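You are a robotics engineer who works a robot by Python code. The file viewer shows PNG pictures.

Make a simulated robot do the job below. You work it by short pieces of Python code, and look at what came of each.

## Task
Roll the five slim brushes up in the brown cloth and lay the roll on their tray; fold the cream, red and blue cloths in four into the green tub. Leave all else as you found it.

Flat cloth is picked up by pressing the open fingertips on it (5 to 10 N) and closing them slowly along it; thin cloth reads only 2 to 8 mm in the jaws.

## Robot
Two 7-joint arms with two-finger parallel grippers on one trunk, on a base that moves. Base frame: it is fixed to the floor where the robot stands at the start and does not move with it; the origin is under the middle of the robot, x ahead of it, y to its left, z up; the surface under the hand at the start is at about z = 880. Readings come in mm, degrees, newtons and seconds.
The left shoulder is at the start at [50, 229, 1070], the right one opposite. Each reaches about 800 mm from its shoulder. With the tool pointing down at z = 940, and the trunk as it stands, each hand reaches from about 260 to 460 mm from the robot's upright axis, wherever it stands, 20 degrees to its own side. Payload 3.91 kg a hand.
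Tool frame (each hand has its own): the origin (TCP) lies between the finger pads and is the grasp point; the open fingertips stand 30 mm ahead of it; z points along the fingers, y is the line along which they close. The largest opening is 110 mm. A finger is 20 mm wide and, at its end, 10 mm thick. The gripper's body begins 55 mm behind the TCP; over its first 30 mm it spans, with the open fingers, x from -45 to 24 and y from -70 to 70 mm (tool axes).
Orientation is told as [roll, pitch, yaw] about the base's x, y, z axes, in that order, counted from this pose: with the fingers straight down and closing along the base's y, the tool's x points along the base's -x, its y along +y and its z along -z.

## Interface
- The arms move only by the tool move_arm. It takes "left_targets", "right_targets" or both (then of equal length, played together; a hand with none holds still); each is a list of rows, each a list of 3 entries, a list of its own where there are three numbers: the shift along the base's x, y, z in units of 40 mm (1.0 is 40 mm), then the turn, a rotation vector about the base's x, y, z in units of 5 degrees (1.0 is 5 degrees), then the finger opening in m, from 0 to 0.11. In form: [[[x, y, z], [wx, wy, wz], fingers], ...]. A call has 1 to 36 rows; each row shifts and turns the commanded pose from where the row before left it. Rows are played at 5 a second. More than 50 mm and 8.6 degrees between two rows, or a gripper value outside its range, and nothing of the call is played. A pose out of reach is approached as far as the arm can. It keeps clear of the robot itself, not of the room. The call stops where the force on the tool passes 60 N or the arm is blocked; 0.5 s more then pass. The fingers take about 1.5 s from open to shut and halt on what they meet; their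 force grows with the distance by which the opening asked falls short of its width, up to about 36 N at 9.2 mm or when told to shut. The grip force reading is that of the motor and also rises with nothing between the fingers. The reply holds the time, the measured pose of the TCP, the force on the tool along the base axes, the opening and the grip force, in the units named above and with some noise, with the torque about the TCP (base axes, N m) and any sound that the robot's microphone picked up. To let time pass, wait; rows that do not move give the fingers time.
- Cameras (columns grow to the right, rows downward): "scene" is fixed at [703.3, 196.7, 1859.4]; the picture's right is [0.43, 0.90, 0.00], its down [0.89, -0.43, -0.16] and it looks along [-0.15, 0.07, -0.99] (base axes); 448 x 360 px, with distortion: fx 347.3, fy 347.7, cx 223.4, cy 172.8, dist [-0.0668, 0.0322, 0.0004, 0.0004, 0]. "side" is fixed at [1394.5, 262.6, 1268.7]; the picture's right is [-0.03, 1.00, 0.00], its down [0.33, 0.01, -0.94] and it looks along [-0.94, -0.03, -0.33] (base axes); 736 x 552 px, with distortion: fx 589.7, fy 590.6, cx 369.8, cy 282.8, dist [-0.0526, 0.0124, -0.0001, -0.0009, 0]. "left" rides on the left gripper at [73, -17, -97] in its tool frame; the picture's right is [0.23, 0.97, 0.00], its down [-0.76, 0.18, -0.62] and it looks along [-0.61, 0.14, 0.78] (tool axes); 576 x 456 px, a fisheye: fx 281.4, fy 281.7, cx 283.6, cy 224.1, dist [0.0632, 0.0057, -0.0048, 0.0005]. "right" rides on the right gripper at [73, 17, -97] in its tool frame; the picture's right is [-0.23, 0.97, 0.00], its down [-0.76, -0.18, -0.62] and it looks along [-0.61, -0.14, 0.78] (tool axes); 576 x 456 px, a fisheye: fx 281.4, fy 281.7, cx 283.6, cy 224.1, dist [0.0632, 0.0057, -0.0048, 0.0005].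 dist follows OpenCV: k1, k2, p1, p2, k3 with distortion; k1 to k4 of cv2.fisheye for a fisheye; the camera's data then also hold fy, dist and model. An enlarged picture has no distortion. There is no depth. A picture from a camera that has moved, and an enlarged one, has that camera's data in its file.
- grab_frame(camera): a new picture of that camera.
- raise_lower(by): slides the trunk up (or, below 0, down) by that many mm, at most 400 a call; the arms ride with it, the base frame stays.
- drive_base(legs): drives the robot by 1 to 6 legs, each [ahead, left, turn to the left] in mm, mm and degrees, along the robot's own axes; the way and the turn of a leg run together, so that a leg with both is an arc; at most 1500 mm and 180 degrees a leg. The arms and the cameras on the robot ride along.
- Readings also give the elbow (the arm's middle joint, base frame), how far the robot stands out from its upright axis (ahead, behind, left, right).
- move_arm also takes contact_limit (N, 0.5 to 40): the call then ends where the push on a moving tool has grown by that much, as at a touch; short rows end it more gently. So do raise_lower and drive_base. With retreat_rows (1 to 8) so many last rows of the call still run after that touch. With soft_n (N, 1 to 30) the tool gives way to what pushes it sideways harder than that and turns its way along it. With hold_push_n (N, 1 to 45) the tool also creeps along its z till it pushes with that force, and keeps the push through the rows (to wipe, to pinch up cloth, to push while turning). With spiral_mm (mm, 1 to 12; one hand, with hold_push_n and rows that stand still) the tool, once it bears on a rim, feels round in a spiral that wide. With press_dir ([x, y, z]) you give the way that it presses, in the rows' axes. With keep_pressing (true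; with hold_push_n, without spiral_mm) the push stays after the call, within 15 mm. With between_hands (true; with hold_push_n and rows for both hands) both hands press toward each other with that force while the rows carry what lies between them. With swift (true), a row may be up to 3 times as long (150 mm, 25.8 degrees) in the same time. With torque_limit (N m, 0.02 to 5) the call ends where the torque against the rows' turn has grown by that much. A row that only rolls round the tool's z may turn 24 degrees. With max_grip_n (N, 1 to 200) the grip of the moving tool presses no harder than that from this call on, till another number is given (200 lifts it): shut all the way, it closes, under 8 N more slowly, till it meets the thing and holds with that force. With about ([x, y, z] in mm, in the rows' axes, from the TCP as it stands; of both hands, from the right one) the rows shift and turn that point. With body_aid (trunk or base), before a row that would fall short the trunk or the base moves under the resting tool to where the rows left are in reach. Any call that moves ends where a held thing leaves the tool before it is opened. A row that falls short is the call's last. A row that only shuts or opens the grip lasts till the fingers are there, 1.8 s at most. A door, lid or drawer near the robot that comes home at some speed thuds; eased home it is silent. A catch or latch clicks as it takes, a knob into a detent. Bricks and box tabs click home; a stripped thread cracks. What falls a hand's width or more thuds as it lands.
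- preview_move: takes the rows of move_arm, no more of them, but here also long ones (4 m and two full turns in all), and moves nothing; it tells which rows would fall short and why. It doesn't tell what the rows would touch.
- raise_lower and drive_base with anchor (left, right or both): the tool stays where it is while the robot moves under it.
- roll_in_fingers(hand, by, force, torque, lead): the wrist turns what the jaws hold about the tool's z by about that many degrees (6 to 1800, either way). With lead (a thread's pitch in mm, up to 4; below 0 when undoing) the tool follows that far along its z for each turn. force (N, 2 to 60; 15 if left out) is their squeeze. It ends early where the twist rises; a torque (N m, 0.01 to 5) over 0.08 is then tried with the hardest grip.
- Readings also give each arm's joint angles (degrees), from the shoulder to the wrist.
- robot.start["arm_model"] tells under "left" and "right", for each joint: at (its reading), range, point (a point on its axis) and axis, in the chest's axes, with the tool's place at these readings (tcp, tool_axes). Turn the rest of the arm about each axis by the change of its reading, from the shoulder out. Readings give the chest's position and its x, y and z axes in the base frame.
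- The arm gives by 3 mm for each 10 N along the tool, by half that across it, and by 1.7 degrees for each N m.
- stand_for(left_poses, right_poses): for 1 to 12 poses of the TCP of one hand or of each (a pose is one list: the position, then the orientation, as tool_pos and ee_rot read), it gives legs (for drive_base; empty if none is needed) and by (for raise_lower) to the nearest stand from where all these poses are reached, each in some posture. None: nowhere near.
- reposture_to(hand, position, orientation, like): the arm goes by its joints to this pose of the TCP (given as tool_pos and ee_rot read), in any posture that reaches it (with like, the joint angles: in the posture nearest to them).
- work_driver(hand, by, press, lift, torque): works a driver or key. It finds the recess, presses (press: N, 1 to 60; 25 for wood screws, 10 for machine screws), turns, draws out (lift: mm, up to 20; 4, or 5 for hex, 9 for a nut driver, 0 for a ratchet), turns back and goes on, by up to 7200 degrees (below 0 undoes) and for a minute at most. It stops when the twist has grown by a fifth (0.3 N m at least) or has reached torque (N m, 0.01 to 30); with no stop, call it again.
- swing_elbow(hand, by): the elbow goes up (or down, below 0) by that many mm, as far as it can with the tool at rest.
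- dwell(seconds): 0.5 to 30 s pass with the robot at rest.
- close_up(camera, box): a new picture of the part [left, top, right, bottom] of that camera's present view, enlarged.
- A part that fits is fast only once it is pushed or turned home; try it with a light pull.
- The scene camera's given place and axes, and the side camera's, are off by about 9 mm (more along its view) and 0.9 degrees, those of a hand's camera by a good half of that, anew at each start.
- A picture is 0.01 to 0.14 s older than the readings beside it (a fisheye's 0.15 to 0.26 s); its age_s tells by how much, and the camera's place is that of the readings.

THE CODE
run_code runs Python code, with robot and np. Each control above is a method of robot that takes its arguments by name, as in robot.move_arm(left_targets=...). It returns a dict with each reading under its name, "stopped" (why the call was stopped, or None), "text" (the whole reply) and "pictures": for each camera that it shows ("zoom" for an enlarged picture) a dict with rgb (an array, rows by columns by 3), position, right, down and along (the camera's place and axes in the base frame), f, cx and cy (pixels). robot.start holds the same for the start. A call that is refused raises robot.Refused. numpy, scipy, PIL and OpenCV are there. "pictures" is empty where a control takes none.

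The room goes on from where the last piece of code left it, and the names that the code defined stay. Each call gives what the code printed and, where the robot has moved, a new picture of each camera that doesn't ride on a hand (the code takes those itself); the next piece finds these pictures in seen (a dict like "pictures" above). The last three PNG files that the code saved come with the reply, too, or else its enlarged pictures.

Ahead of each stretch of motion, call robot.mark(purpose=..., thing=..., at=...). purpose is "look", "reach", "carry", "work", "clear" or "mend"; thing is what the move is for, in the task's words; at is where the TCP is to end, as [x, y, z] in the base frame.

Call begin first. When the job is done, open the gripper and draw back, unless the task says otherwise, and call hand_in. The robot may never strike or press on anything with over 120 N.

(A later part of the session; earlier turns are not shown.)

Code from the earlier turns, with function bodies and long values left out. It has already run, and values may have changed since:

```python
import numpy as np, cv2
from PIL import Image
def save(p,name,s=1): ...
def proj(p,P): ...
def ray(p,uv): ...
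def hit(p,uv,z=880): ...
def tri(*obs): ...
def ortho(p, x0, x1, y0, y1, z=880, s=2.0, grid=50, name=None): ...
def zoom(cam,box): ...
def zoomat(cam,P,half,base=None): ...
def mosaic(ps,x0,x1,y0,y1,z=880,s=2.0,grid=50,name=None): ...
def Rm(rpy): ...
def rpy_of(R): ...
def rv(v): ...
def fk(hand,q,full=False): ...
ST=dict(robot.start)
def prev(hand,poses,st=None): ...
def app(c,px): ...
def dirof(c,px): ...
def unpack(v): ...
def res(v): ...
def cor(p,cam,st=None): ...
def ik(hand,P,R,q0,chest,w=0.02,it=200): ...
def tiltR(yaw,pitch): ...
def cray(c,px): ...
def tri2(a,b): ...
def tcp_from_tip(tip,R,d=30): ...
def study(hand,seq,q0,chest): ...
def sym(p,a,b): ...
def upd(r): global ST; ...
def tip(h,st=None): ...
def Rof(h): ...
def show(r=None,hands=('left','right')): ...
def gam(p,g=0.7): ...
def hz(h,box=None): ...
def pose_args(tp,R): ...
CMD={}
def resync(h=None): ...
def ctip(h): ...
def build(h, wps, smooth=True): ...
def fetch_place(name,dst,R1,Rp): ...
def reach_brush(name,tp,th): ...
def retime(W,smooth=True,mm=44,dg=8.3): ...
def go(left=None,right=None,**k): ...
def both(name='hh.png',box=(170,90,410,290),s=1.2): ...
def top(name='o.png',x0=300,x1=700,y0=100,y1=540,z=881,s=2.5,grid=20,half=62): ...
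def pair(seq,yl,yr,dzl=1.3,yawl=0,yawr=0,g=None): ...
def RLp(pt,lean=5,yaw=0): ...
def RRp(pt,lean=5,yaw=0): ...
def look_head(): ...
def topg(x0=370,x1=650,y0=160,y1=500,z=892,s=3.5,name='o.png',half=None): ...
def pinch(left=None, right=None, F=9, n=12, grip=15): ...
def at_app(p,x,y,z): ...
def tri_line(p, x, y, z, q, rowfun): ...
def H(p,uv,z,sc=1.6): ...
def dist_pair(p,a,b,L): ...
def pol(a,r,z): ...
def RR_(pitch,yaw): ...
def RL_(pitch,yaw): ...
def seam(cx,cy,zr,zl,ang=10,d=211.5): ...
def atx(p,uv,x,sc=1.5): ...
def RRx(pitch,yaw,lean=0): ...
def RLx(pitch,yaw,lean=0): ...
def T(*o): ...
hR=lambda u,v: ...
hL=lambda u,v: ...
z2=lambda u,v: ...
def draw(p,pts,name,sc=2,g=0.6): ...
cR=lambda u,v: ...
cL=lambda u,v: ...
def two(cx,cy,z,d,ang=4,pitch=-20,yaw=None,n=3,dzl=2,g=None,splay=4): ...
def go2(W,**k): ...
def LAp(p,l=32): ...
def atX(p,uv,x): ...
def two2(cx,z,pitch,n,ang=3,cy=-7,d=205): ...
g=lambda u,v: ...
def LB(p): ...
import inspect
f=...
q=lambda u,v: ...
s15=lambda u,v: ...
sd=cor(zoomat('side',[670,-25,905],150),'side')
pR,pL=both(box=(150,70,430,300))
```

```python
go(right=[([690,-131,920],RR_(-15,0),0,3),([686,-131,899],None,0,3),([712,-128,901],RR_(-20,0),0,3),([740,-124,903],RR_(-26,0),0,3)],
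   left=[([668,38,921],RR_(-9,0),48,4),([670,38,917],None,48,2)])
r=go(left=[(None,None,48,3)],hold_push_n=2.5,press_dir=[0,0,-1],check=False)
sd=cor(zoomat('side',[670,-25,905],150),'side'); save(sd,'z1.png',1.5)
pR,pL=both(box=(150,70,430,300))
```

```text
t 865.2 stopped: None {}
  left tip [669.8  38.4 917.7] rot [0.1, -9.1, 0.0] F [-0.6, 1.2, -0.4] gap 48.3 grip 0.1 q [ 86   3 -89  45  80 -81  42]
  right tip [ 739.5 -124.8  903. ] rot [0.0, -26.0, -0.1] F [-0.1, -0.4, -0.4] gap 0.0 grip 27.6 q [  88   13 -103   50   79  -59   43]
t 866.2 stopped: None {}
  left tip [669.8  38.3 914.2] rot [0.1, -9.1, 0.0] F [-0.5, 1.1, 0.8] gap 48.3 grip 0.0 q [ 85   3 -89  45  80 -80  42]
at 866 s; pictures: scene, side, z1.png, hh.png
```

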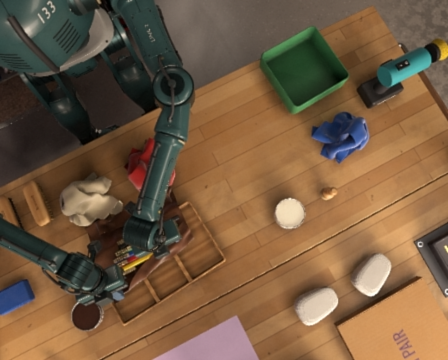

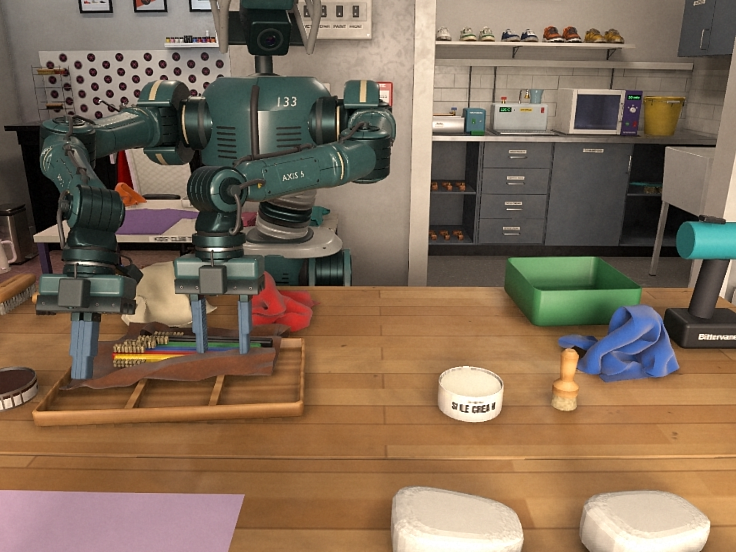

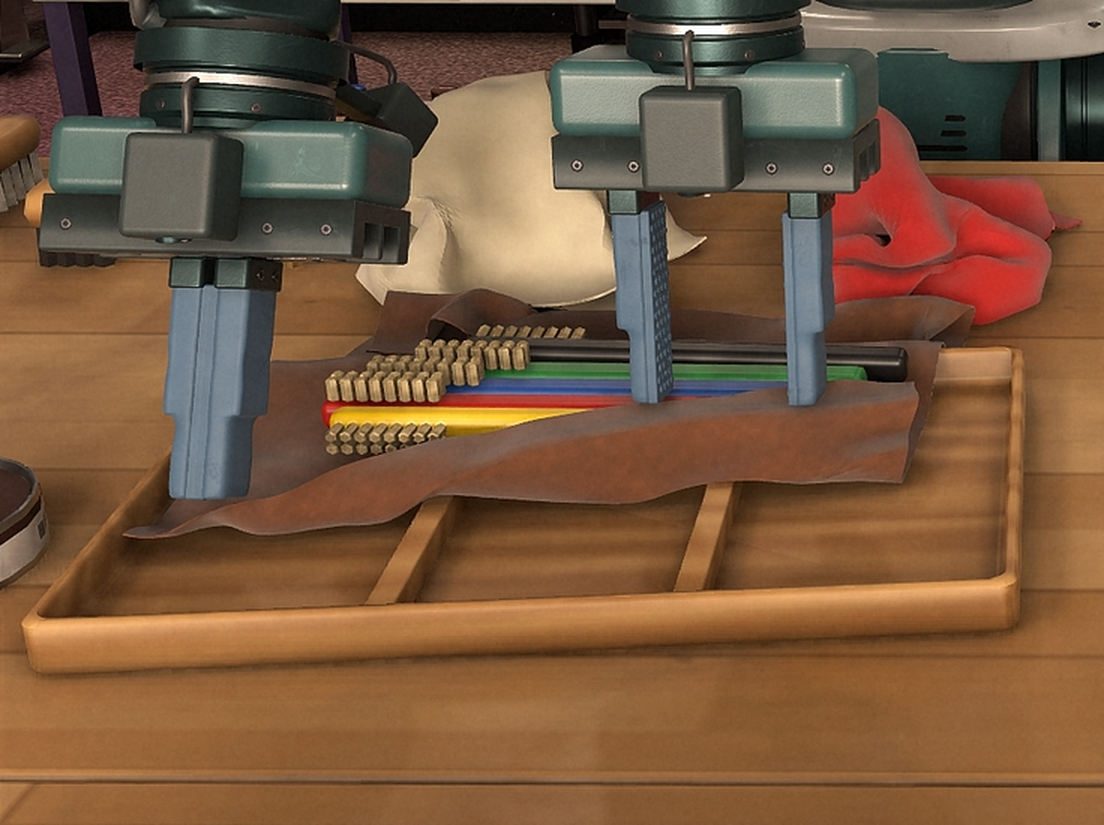

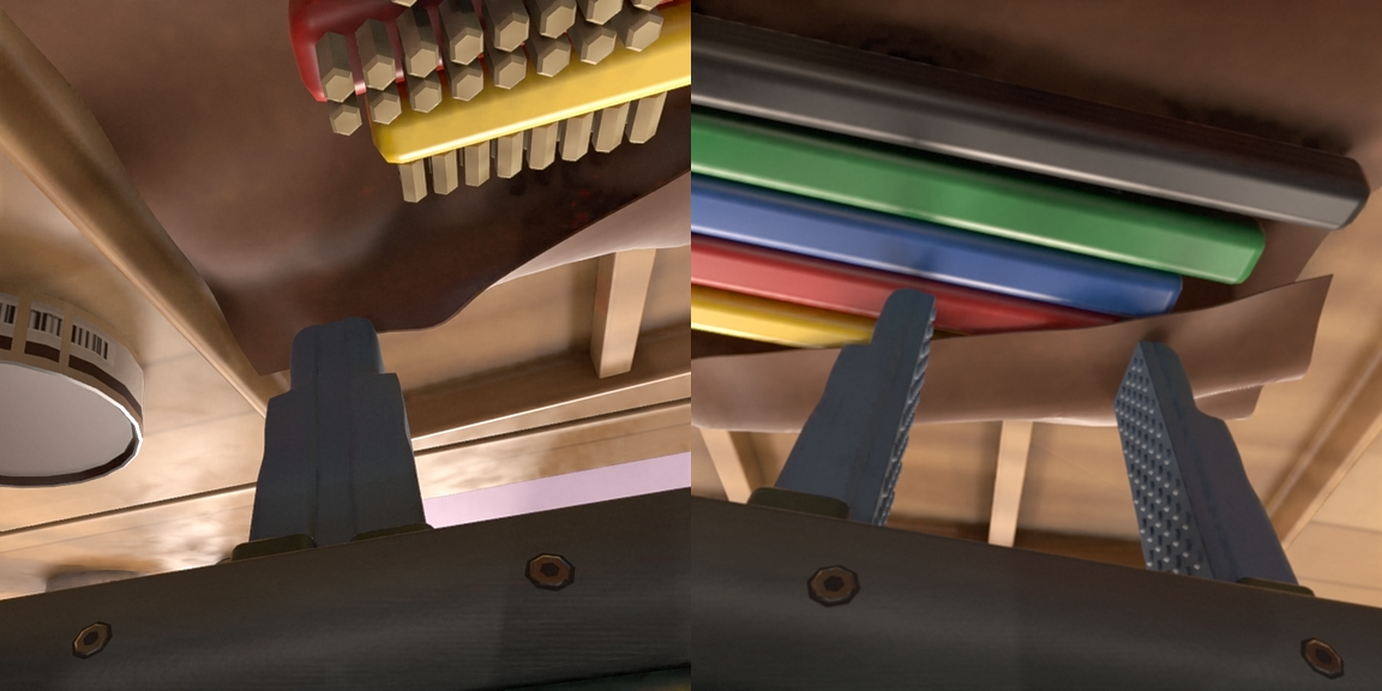

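```python
resync('left'); CMD['left'][2]=48
go(left=[([686,38,914.5],RR_(-12,0),48,3),([703,38,916],RR_(-16,0),48,3)])
sd=cor(zoomat('side',[670,-25,905],150),'side'); save(sd,'z1.png',1.5)
pR,pL=both(box=(150,70,430,300))
```

```text
t 867.9 stopped: None {}
  left tip [702.9  38.3 915.9] rot [-0.1, -16.0, 0.1] F [-0.7, 0.9, 0.1] gap 48.3 grip 0.0 q [ 85   2 -90  41  76 -74  41]
at 868 s; pictures: scene, side, z1.png, hh.png
```

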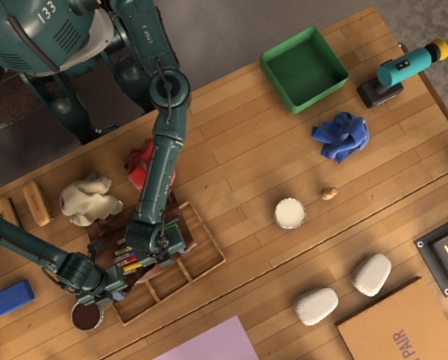

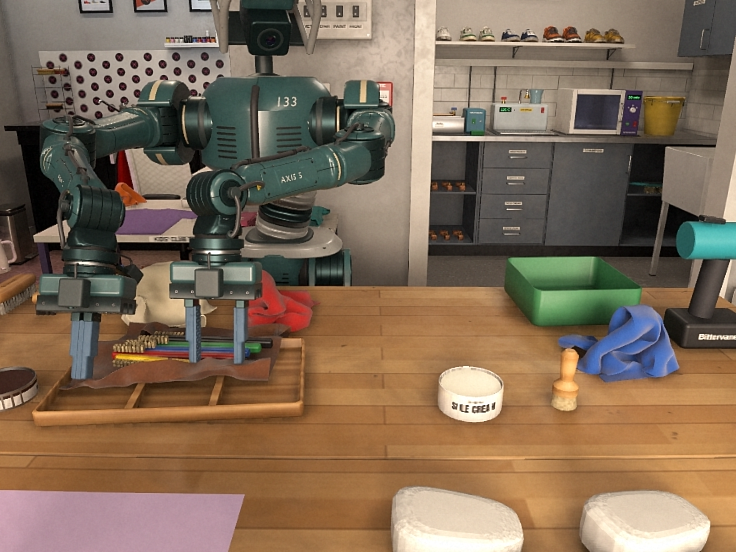

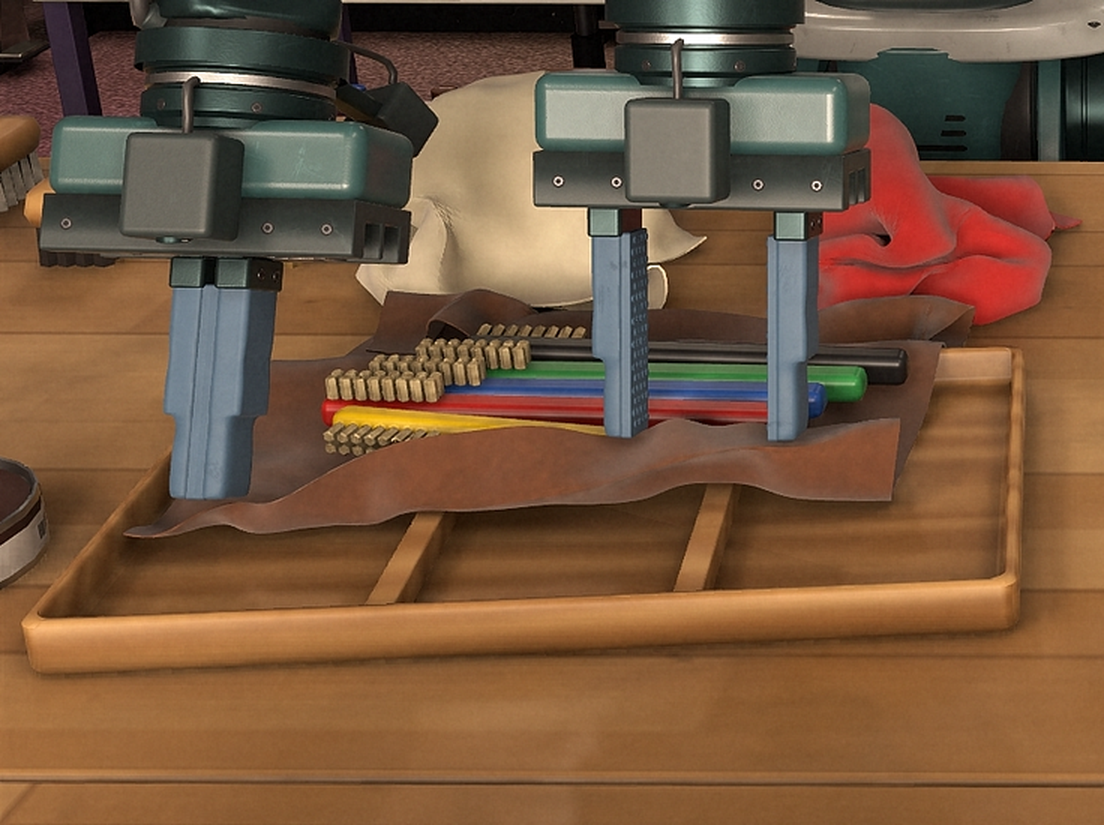

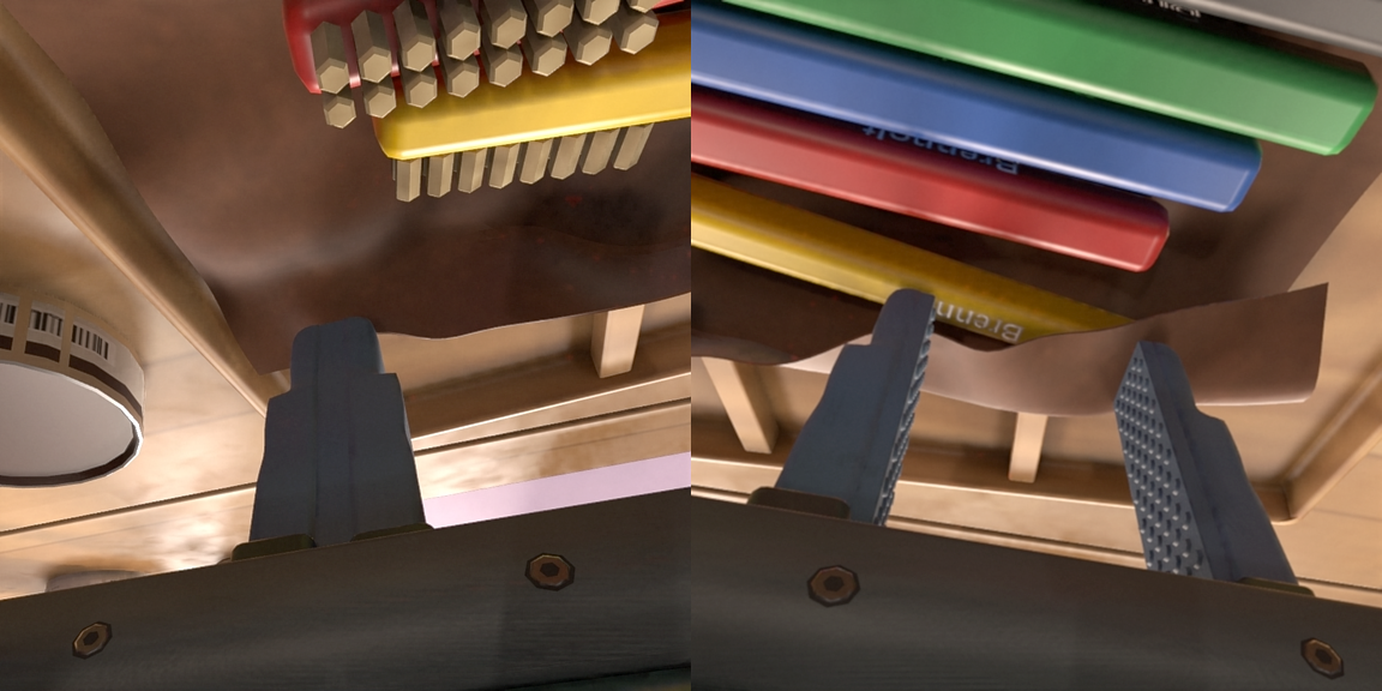

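```python
go(left=[([712,38,919],RR_(-18,0),48,2),([728,40,913],RR_(-22,0),48,3),([746,44,909],RR_(-26,0),48,3)])
sd=cor(zoomat('side',[690,-25,905],150),'side'); save(sd,'z1.png',1.5)
pR,pL=both(box=(130,50,450,300))
```

```text
t 869.8 stopped: None {}
  left tip [746.2  43.4 907.9] rot [0.0, -25.9, 0.1] F [-0.5, 1.1, -0.6] gap 48.3 grip 0.2 q [ 83   0 -90  35  70 -64  40]
at 870 s; pictures: scene, side, z1.png, hh.png
```

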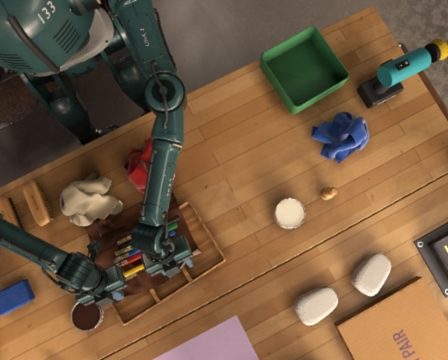

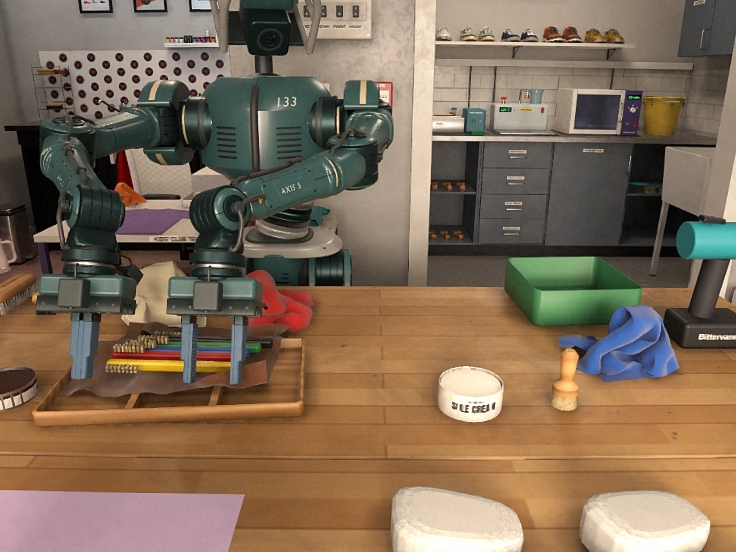

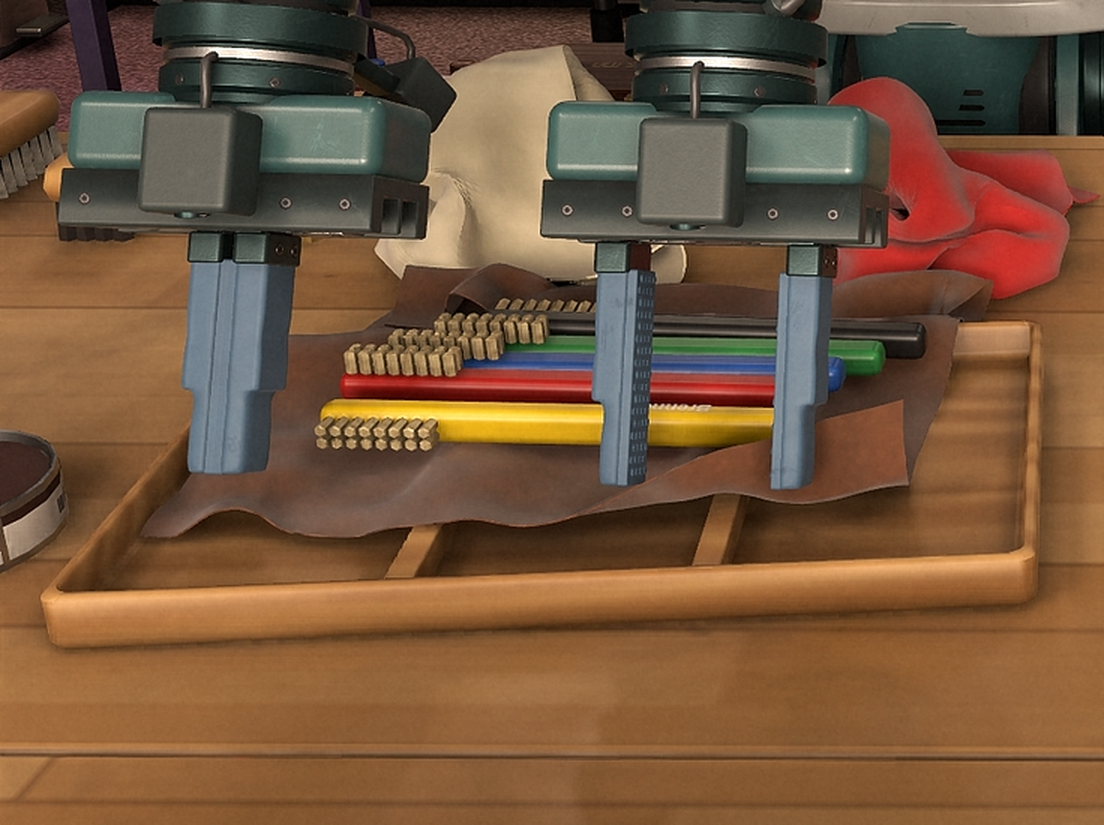

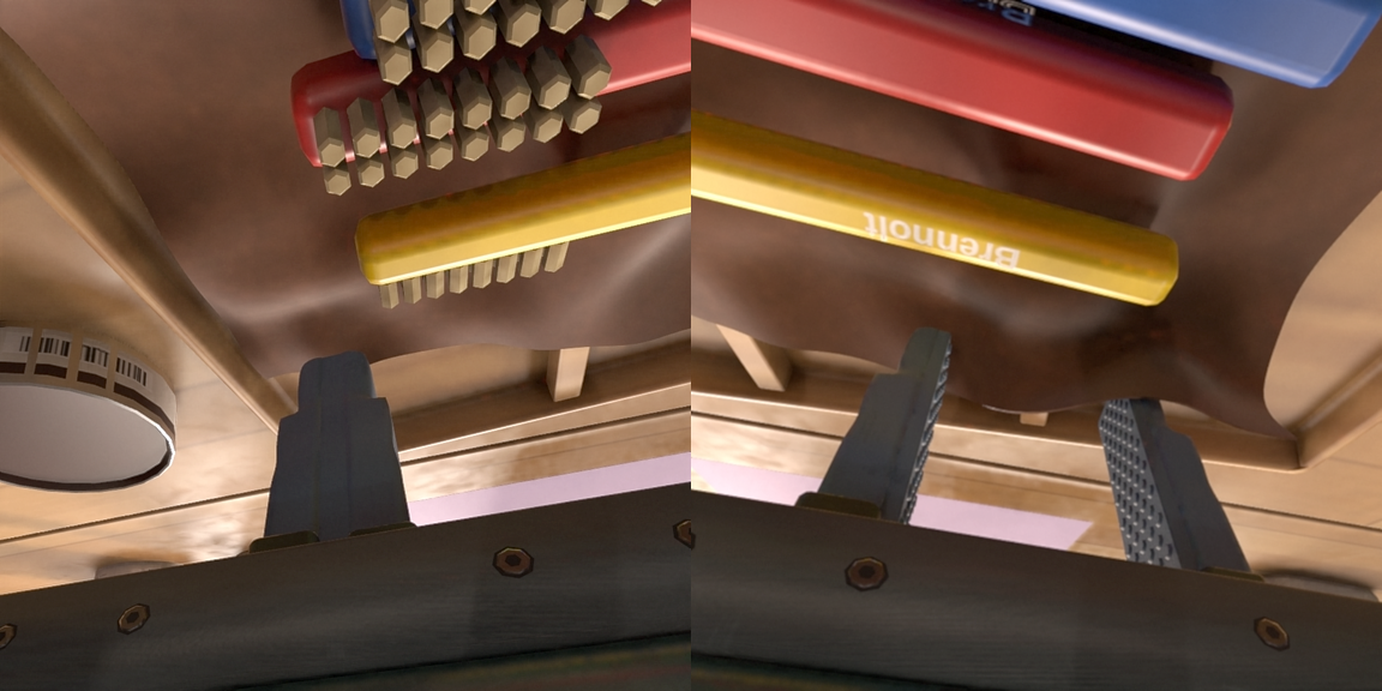

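```python
robot.mark(purpose='reach',thing='yellow slim brush',at=[702,5,935])
go(right=[([748,-135,925],RR_(-28,0),20,3),([750,-150,945],RR_(-30,0),40,4)],
   left=[([752,46,935],RR_(-27,-5),40,4),([730,40,960],RR_(-20,-45)@np.eye(3),30,6),([703,8,945],RLx(-14,0),27,7)])
pL=hz('left',(130,50,450,370)); Image.fromarray(gam(pL,0.75)).resize((1152,1152),Image.LANCZOS).save('l.png')
sd=cor(zoomat('side',[690,-25,905],150),'side'); save(sd,'z1.png',1.5)
pT=topg(520,820,-200,160,905,3)
```

```text
t 874.0 stopped: None {}
  left tip [703.5   8.2 944.1] rot [14.0, -0.1, -89.9] F [-0.5, 1.0, -0.3] gap 28.2 grip 0.0 q [ 89  -8 -90  27  82 -77 -54]
  right tip [ 749.6 -150.1  944.9] rot [-0.1, -29.9, 0.0] F [0.3, -0.3, -0.3] gap 40.1 grip 0.0 q [  92   18 -101   55   77  -59   44]
at 874 s; pictures: scene, side, l.png, z1.png, o.png
```

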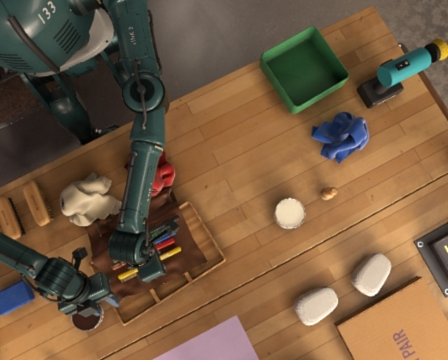

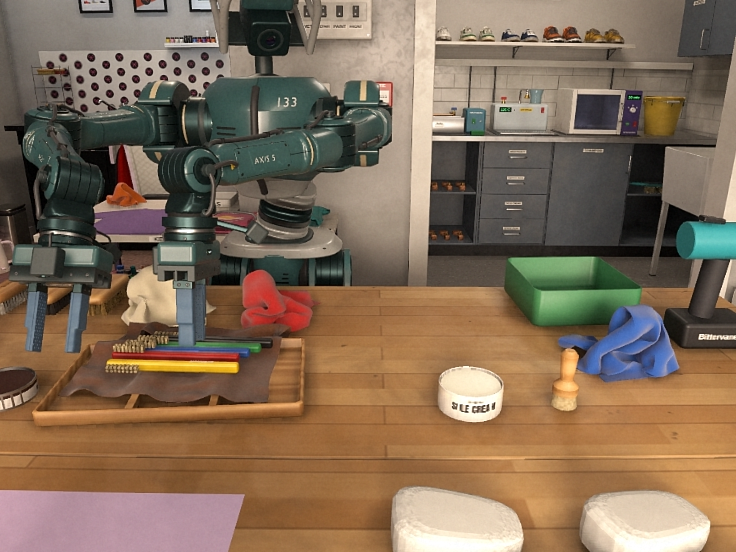

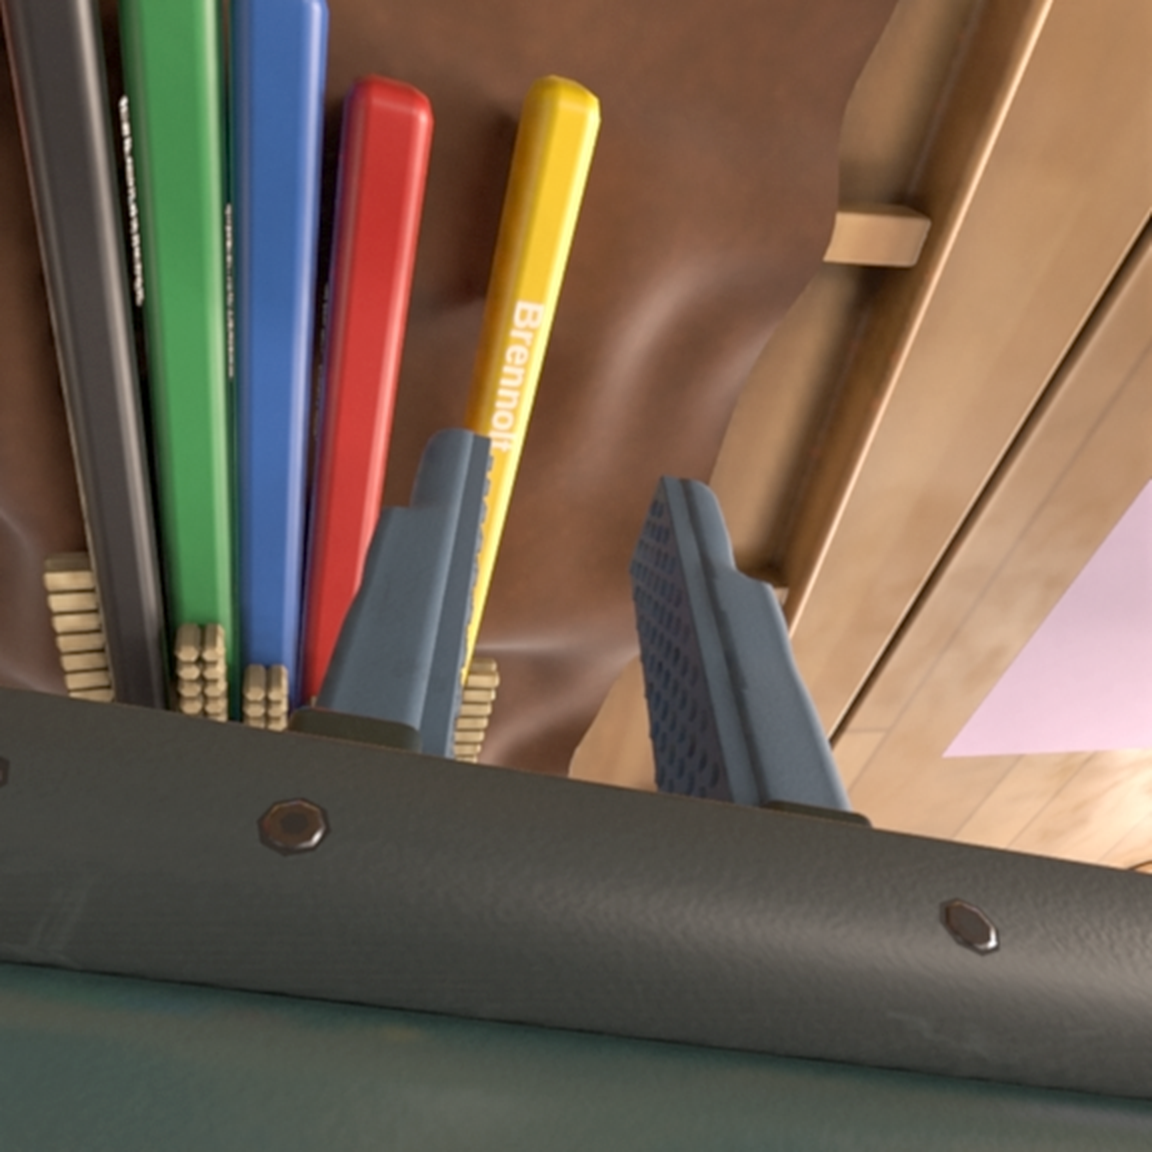

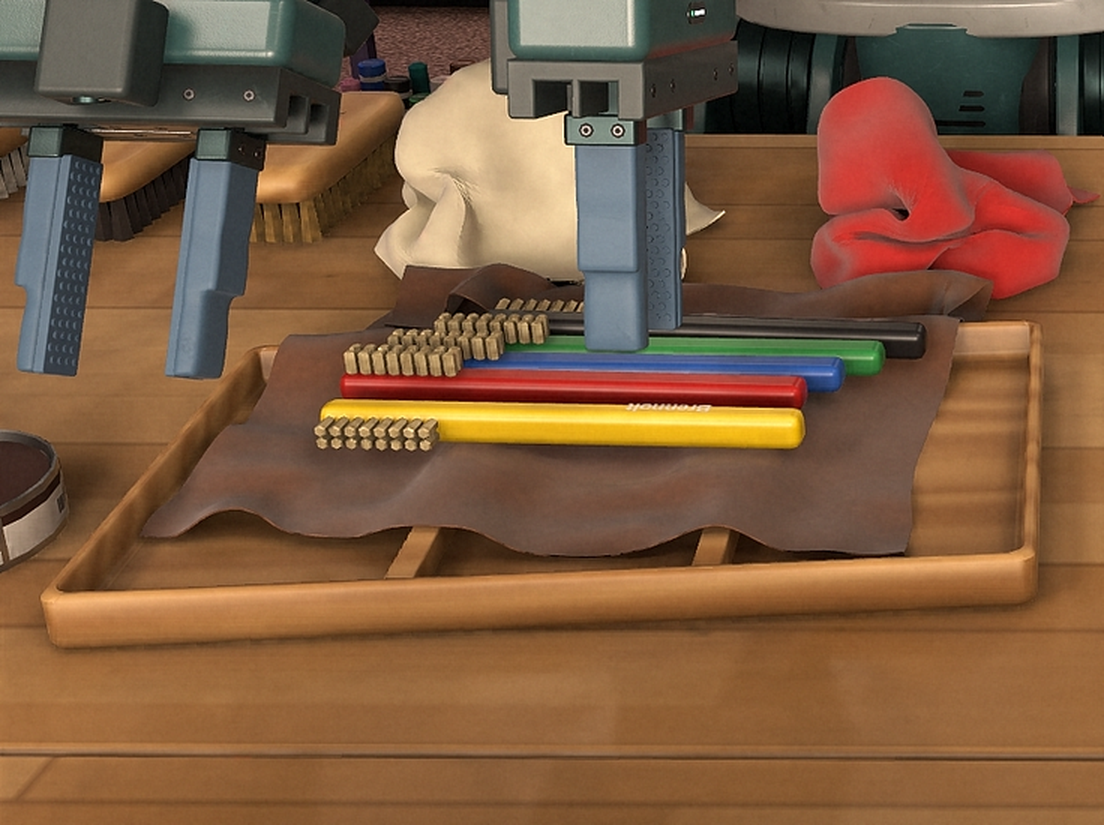

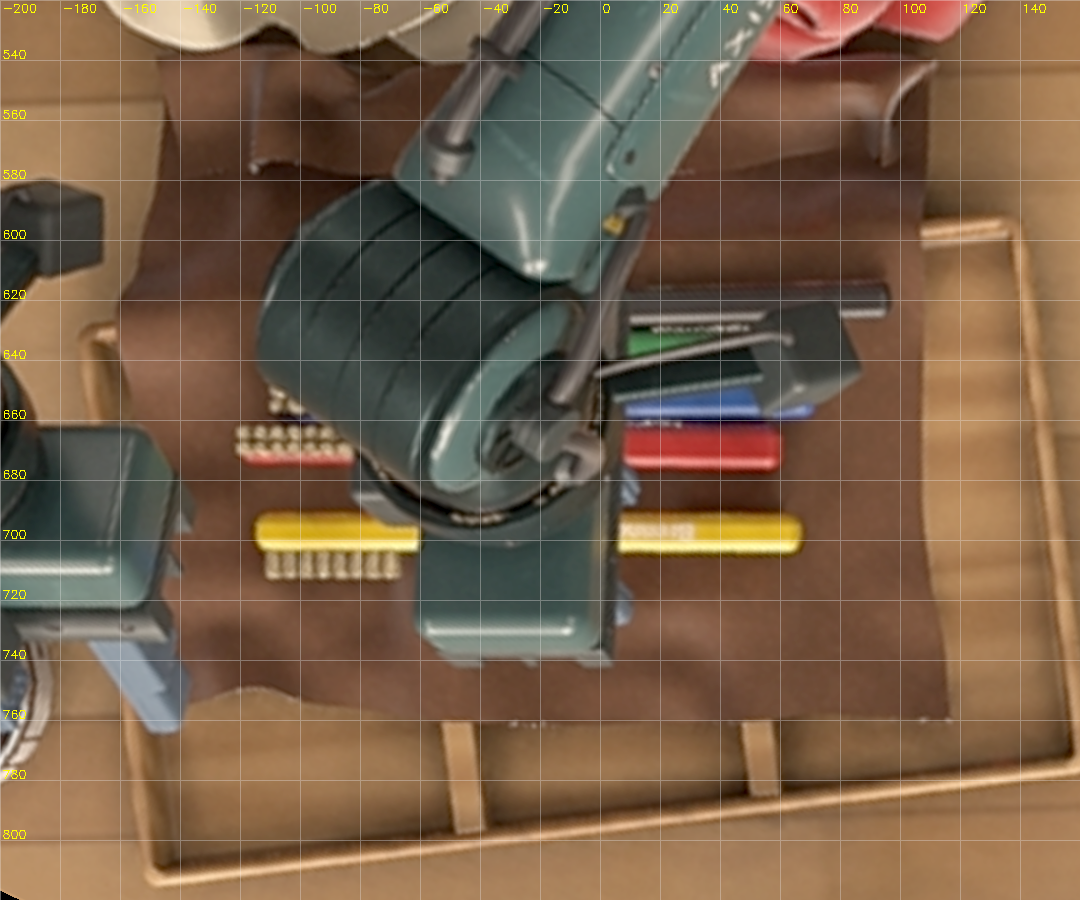

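```python
z2=lambda u,v:(u/2,v/2)
for n,uv,z in (('yel end top',(565,90),909),('yel mid',(512,400),909),('yel far',(478,620),909),('red end',(392,95),909),('red mid',(352,450),909),('red front edge',(392,420),905),('blue mid',(278,400),909),('green mid',(192,400),909),('black mid',(95,400),911),('green bristle',(200,635),919),('blue bristle',(265,675),919)):
    print(n,np.round(hit(pL,z2(*uv),z),1))
print(T((pL,z2(565,85)),(sd,s15(800,412))),T((pL,z2(392,88)),(sd,s15(802,380))))
# finger tips as seen
R=Rof('left'); tp=tip('left'); g=ST['left_finger_gap']
for s_ in (-1,1): print(np.round(tp+R[:,1]*s_*g/2+R[:,0]*10,1), proj(pL,tp+R[:,1]*s_*g/2+R[:,0]*10)[0]*2)
```

```text
yel end top [698.3  64.1 909. ]
yel mid [700.3  10.  909. ]
yel far [703.5 -48.3 909. ]
red end [670.7  57.8 909. ]
red mid [669.3  -4.8 909. ]
red front edge [677.2   0.8 905. ]
blue mid [654.7   4.3 909. ]
green mid [639.5   2.4 909. ]
black mid [623.5   1.4 911. ]
green bristle [640.  -46.8 919. ]
blue bristle [653.4 -58.3 919. ]
(array([697.7,  65.3, 909.8]), [0.6, 0.6]) (array([670.5,  59.3, 909.2]), [0.6, 0.6])
[689.8  18.1 940.7] [498.5 429.3]
[717.1  18.2 947.5] [659.8 464. ]
at 874 s; pictures: none, as the robot has not moved
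```

```python
robot.mark(purpose='reach',thing='yellow slim brush',at=[700,6,905])
go(left=[([700,6,922],RLx(-14,1),19,3)],quiet=True)
r=go(left=[([700,6,904.5],None,19,3)],contact_limit=4)
if not r['stopped']:
    go(left=[(None,None,0,1)],max_grip_n=20)
    robot.mark(purpose='carry',thing='yellow slim brush onto the row',at=[662,-2,922])
    go(left=[([698,5,926],RLx(-13,1,2),0,3),([675,0,932],RLx(-10,0.5,4.5),0,3),([662,-2,928],RLx(-8,0,4.5),0,3)],max_grip_n=20)
pL=hz('left',(130,50,450,370)); Image.fromarray(gam(pL,0.75)).resize((1152,1152),Image.LANCZOS).save('l.png')
sd=cor(zoomat('side',[670,-25,905],130),'side'); save(sd,'z1.png',1.5)
pT=topg(560,780,-180,140,915,3)
```

```text
t 876.3 stopped: None {}
  left tip [700.    6.1 904.2] rot [13.8, -0.1, -89.1] F [-0.8, 1.3, -0.2] gap 18.4 grip 0.0 q [ 85  -8 -91  27  79 -74 -53]
t 877.3 stopped: None {}
  left tip [699.8   5.9 904.9] rot [14.0, -0.2, -89.1] F [-0.8, 1.2, 1.9] gap 12.1 grip 20.5 q [ 85  -8 -91  27  79 -74 -53]
t 879.7 stopped: None {}
  left tip [661.7  -2.4 926.9] rot [7.9, -4.5, -90.6] F [-0.9, 1.2, -0.5] gap 12.1 grip 20.6 q [ 86   0 -86  43  83 -80 -48]
at 880 s; pictures: scene, side, l.png, z1.png, o.png
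```

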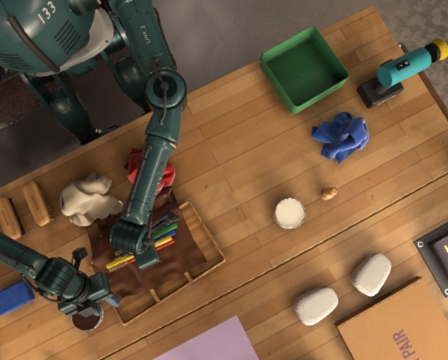

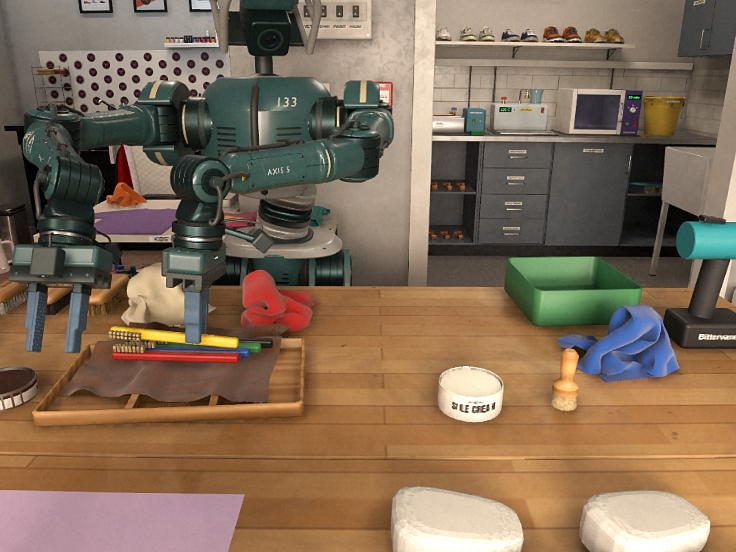

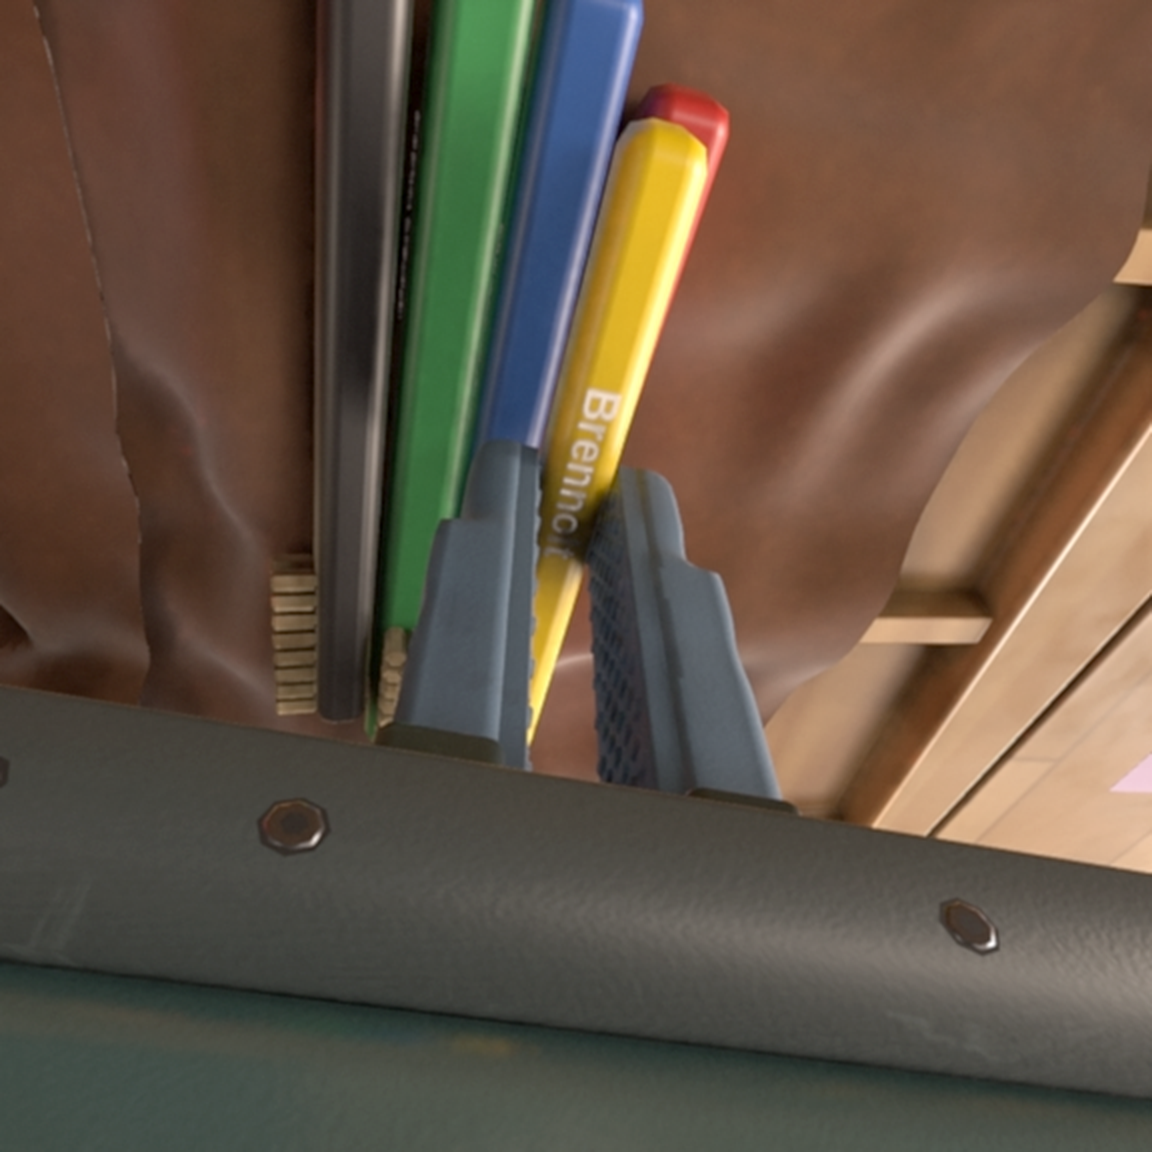

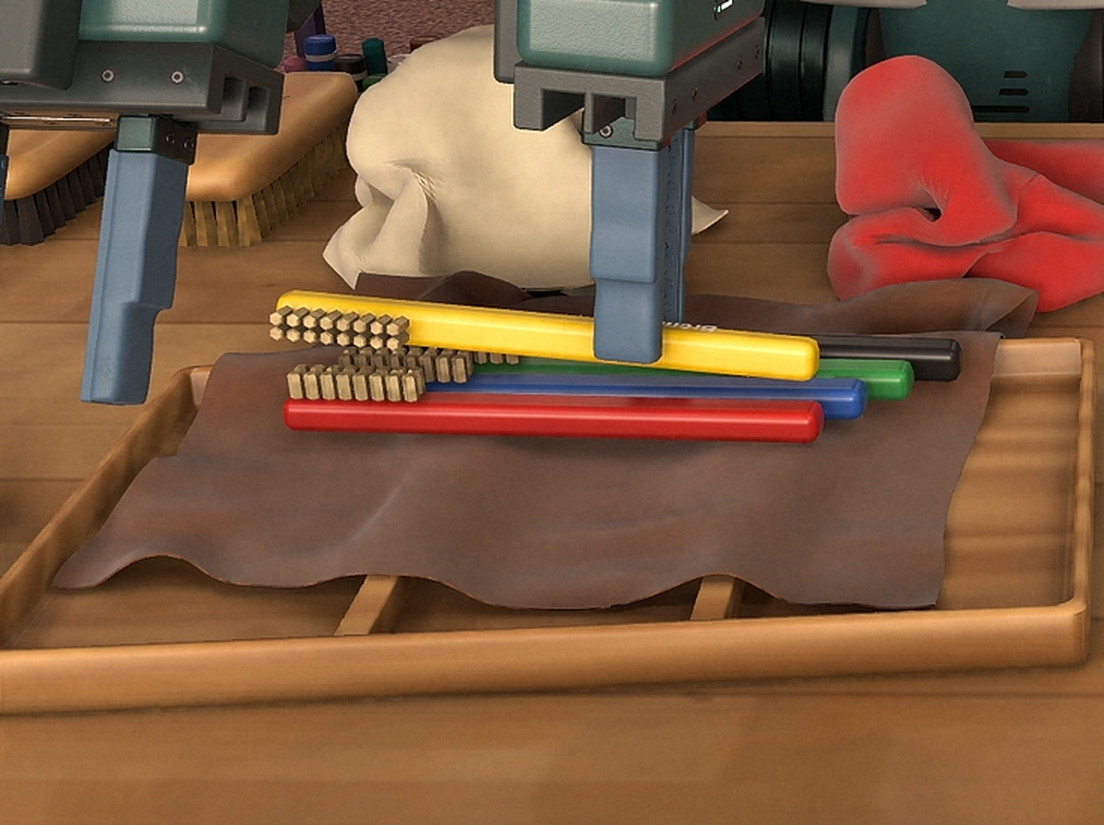

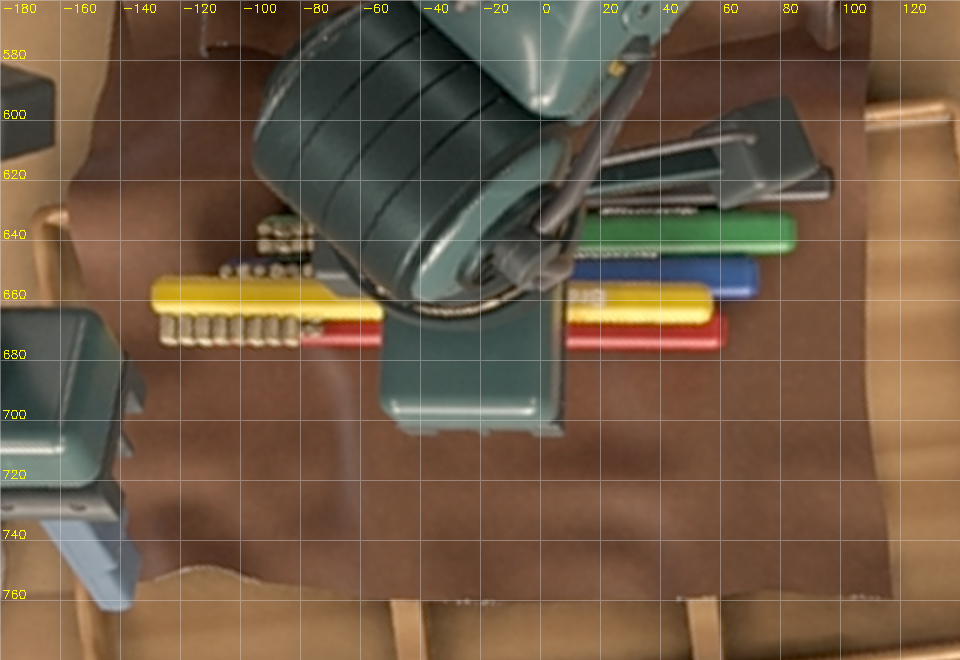

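```python
r=go(left=[([662.5,-2,919],None,0,5)],contact_limit=1.5,smooth=False)
sd=cor(zoomat('side',[660,-25,915],110),'side'); save(sd,'z1.png',1.5)
```

```text
t 881.2 stopped: stopped in row 5 (left hand): the force on the tool changed by as much as was asked; the commanded pose now lies on the row's line, as far along as the tool got {}
  left tip [661.6  -2.4 921.6] rot [7.9, -4.5, -90.6] F [-0.9, 1.1, 0.1] gap 12.1 grip 20.0 q [ 85   0 -87  42  82 -80 -48]
at 881 s; pictures: scene, side, z1.png
```

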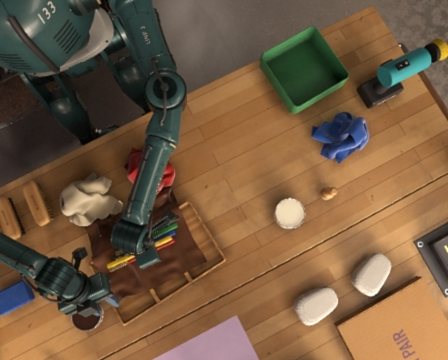

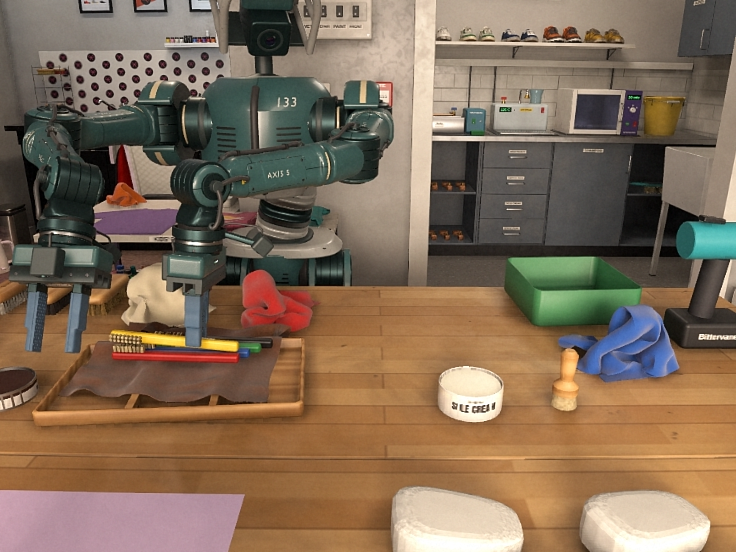

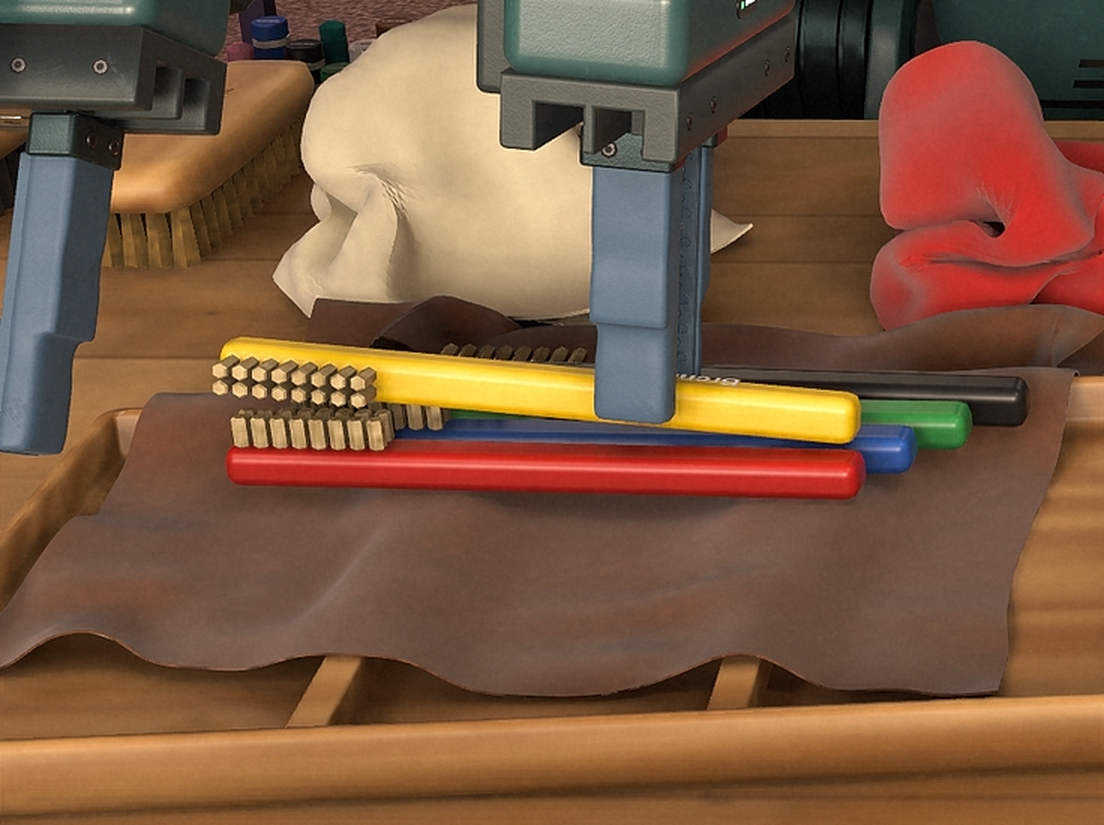

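```python
resync('left'); CMD['left'][2]=12
robot.mark(purpose='reach',thing='black slim brush',at=[622,94,930])
go(left=[(None,None,20,3),([660,2,945],None,20,3),([635,70,948],RLx(-4,0,0),20,4),([622,94,935],RLx(-2,0,0),20,3)])
pL=hz('left',(130,50,450,370)); Image.fromarray(gam(pL,0.75)).resize((1152,1152),Image.LANCZOS).save('l.png')
sd=cor(zoomat('side',[650,-5,915],120),'side'); save(sd,'z1.png',1.5)
pT=topg(560,780,-180,140,910,3)
```

```text
t 884.8 stopped: None {}
  left tip [622.4  94.6 934.5] rot [2.4, -0.2, -90.1] F [-0.8, 1.4, -0.3] gap 20.1 grip 0.0 q [ 87  17 -87  63  85 -88 -44]
at 885 s; pictures: scene, side, l.png, z1.png, o.png
```

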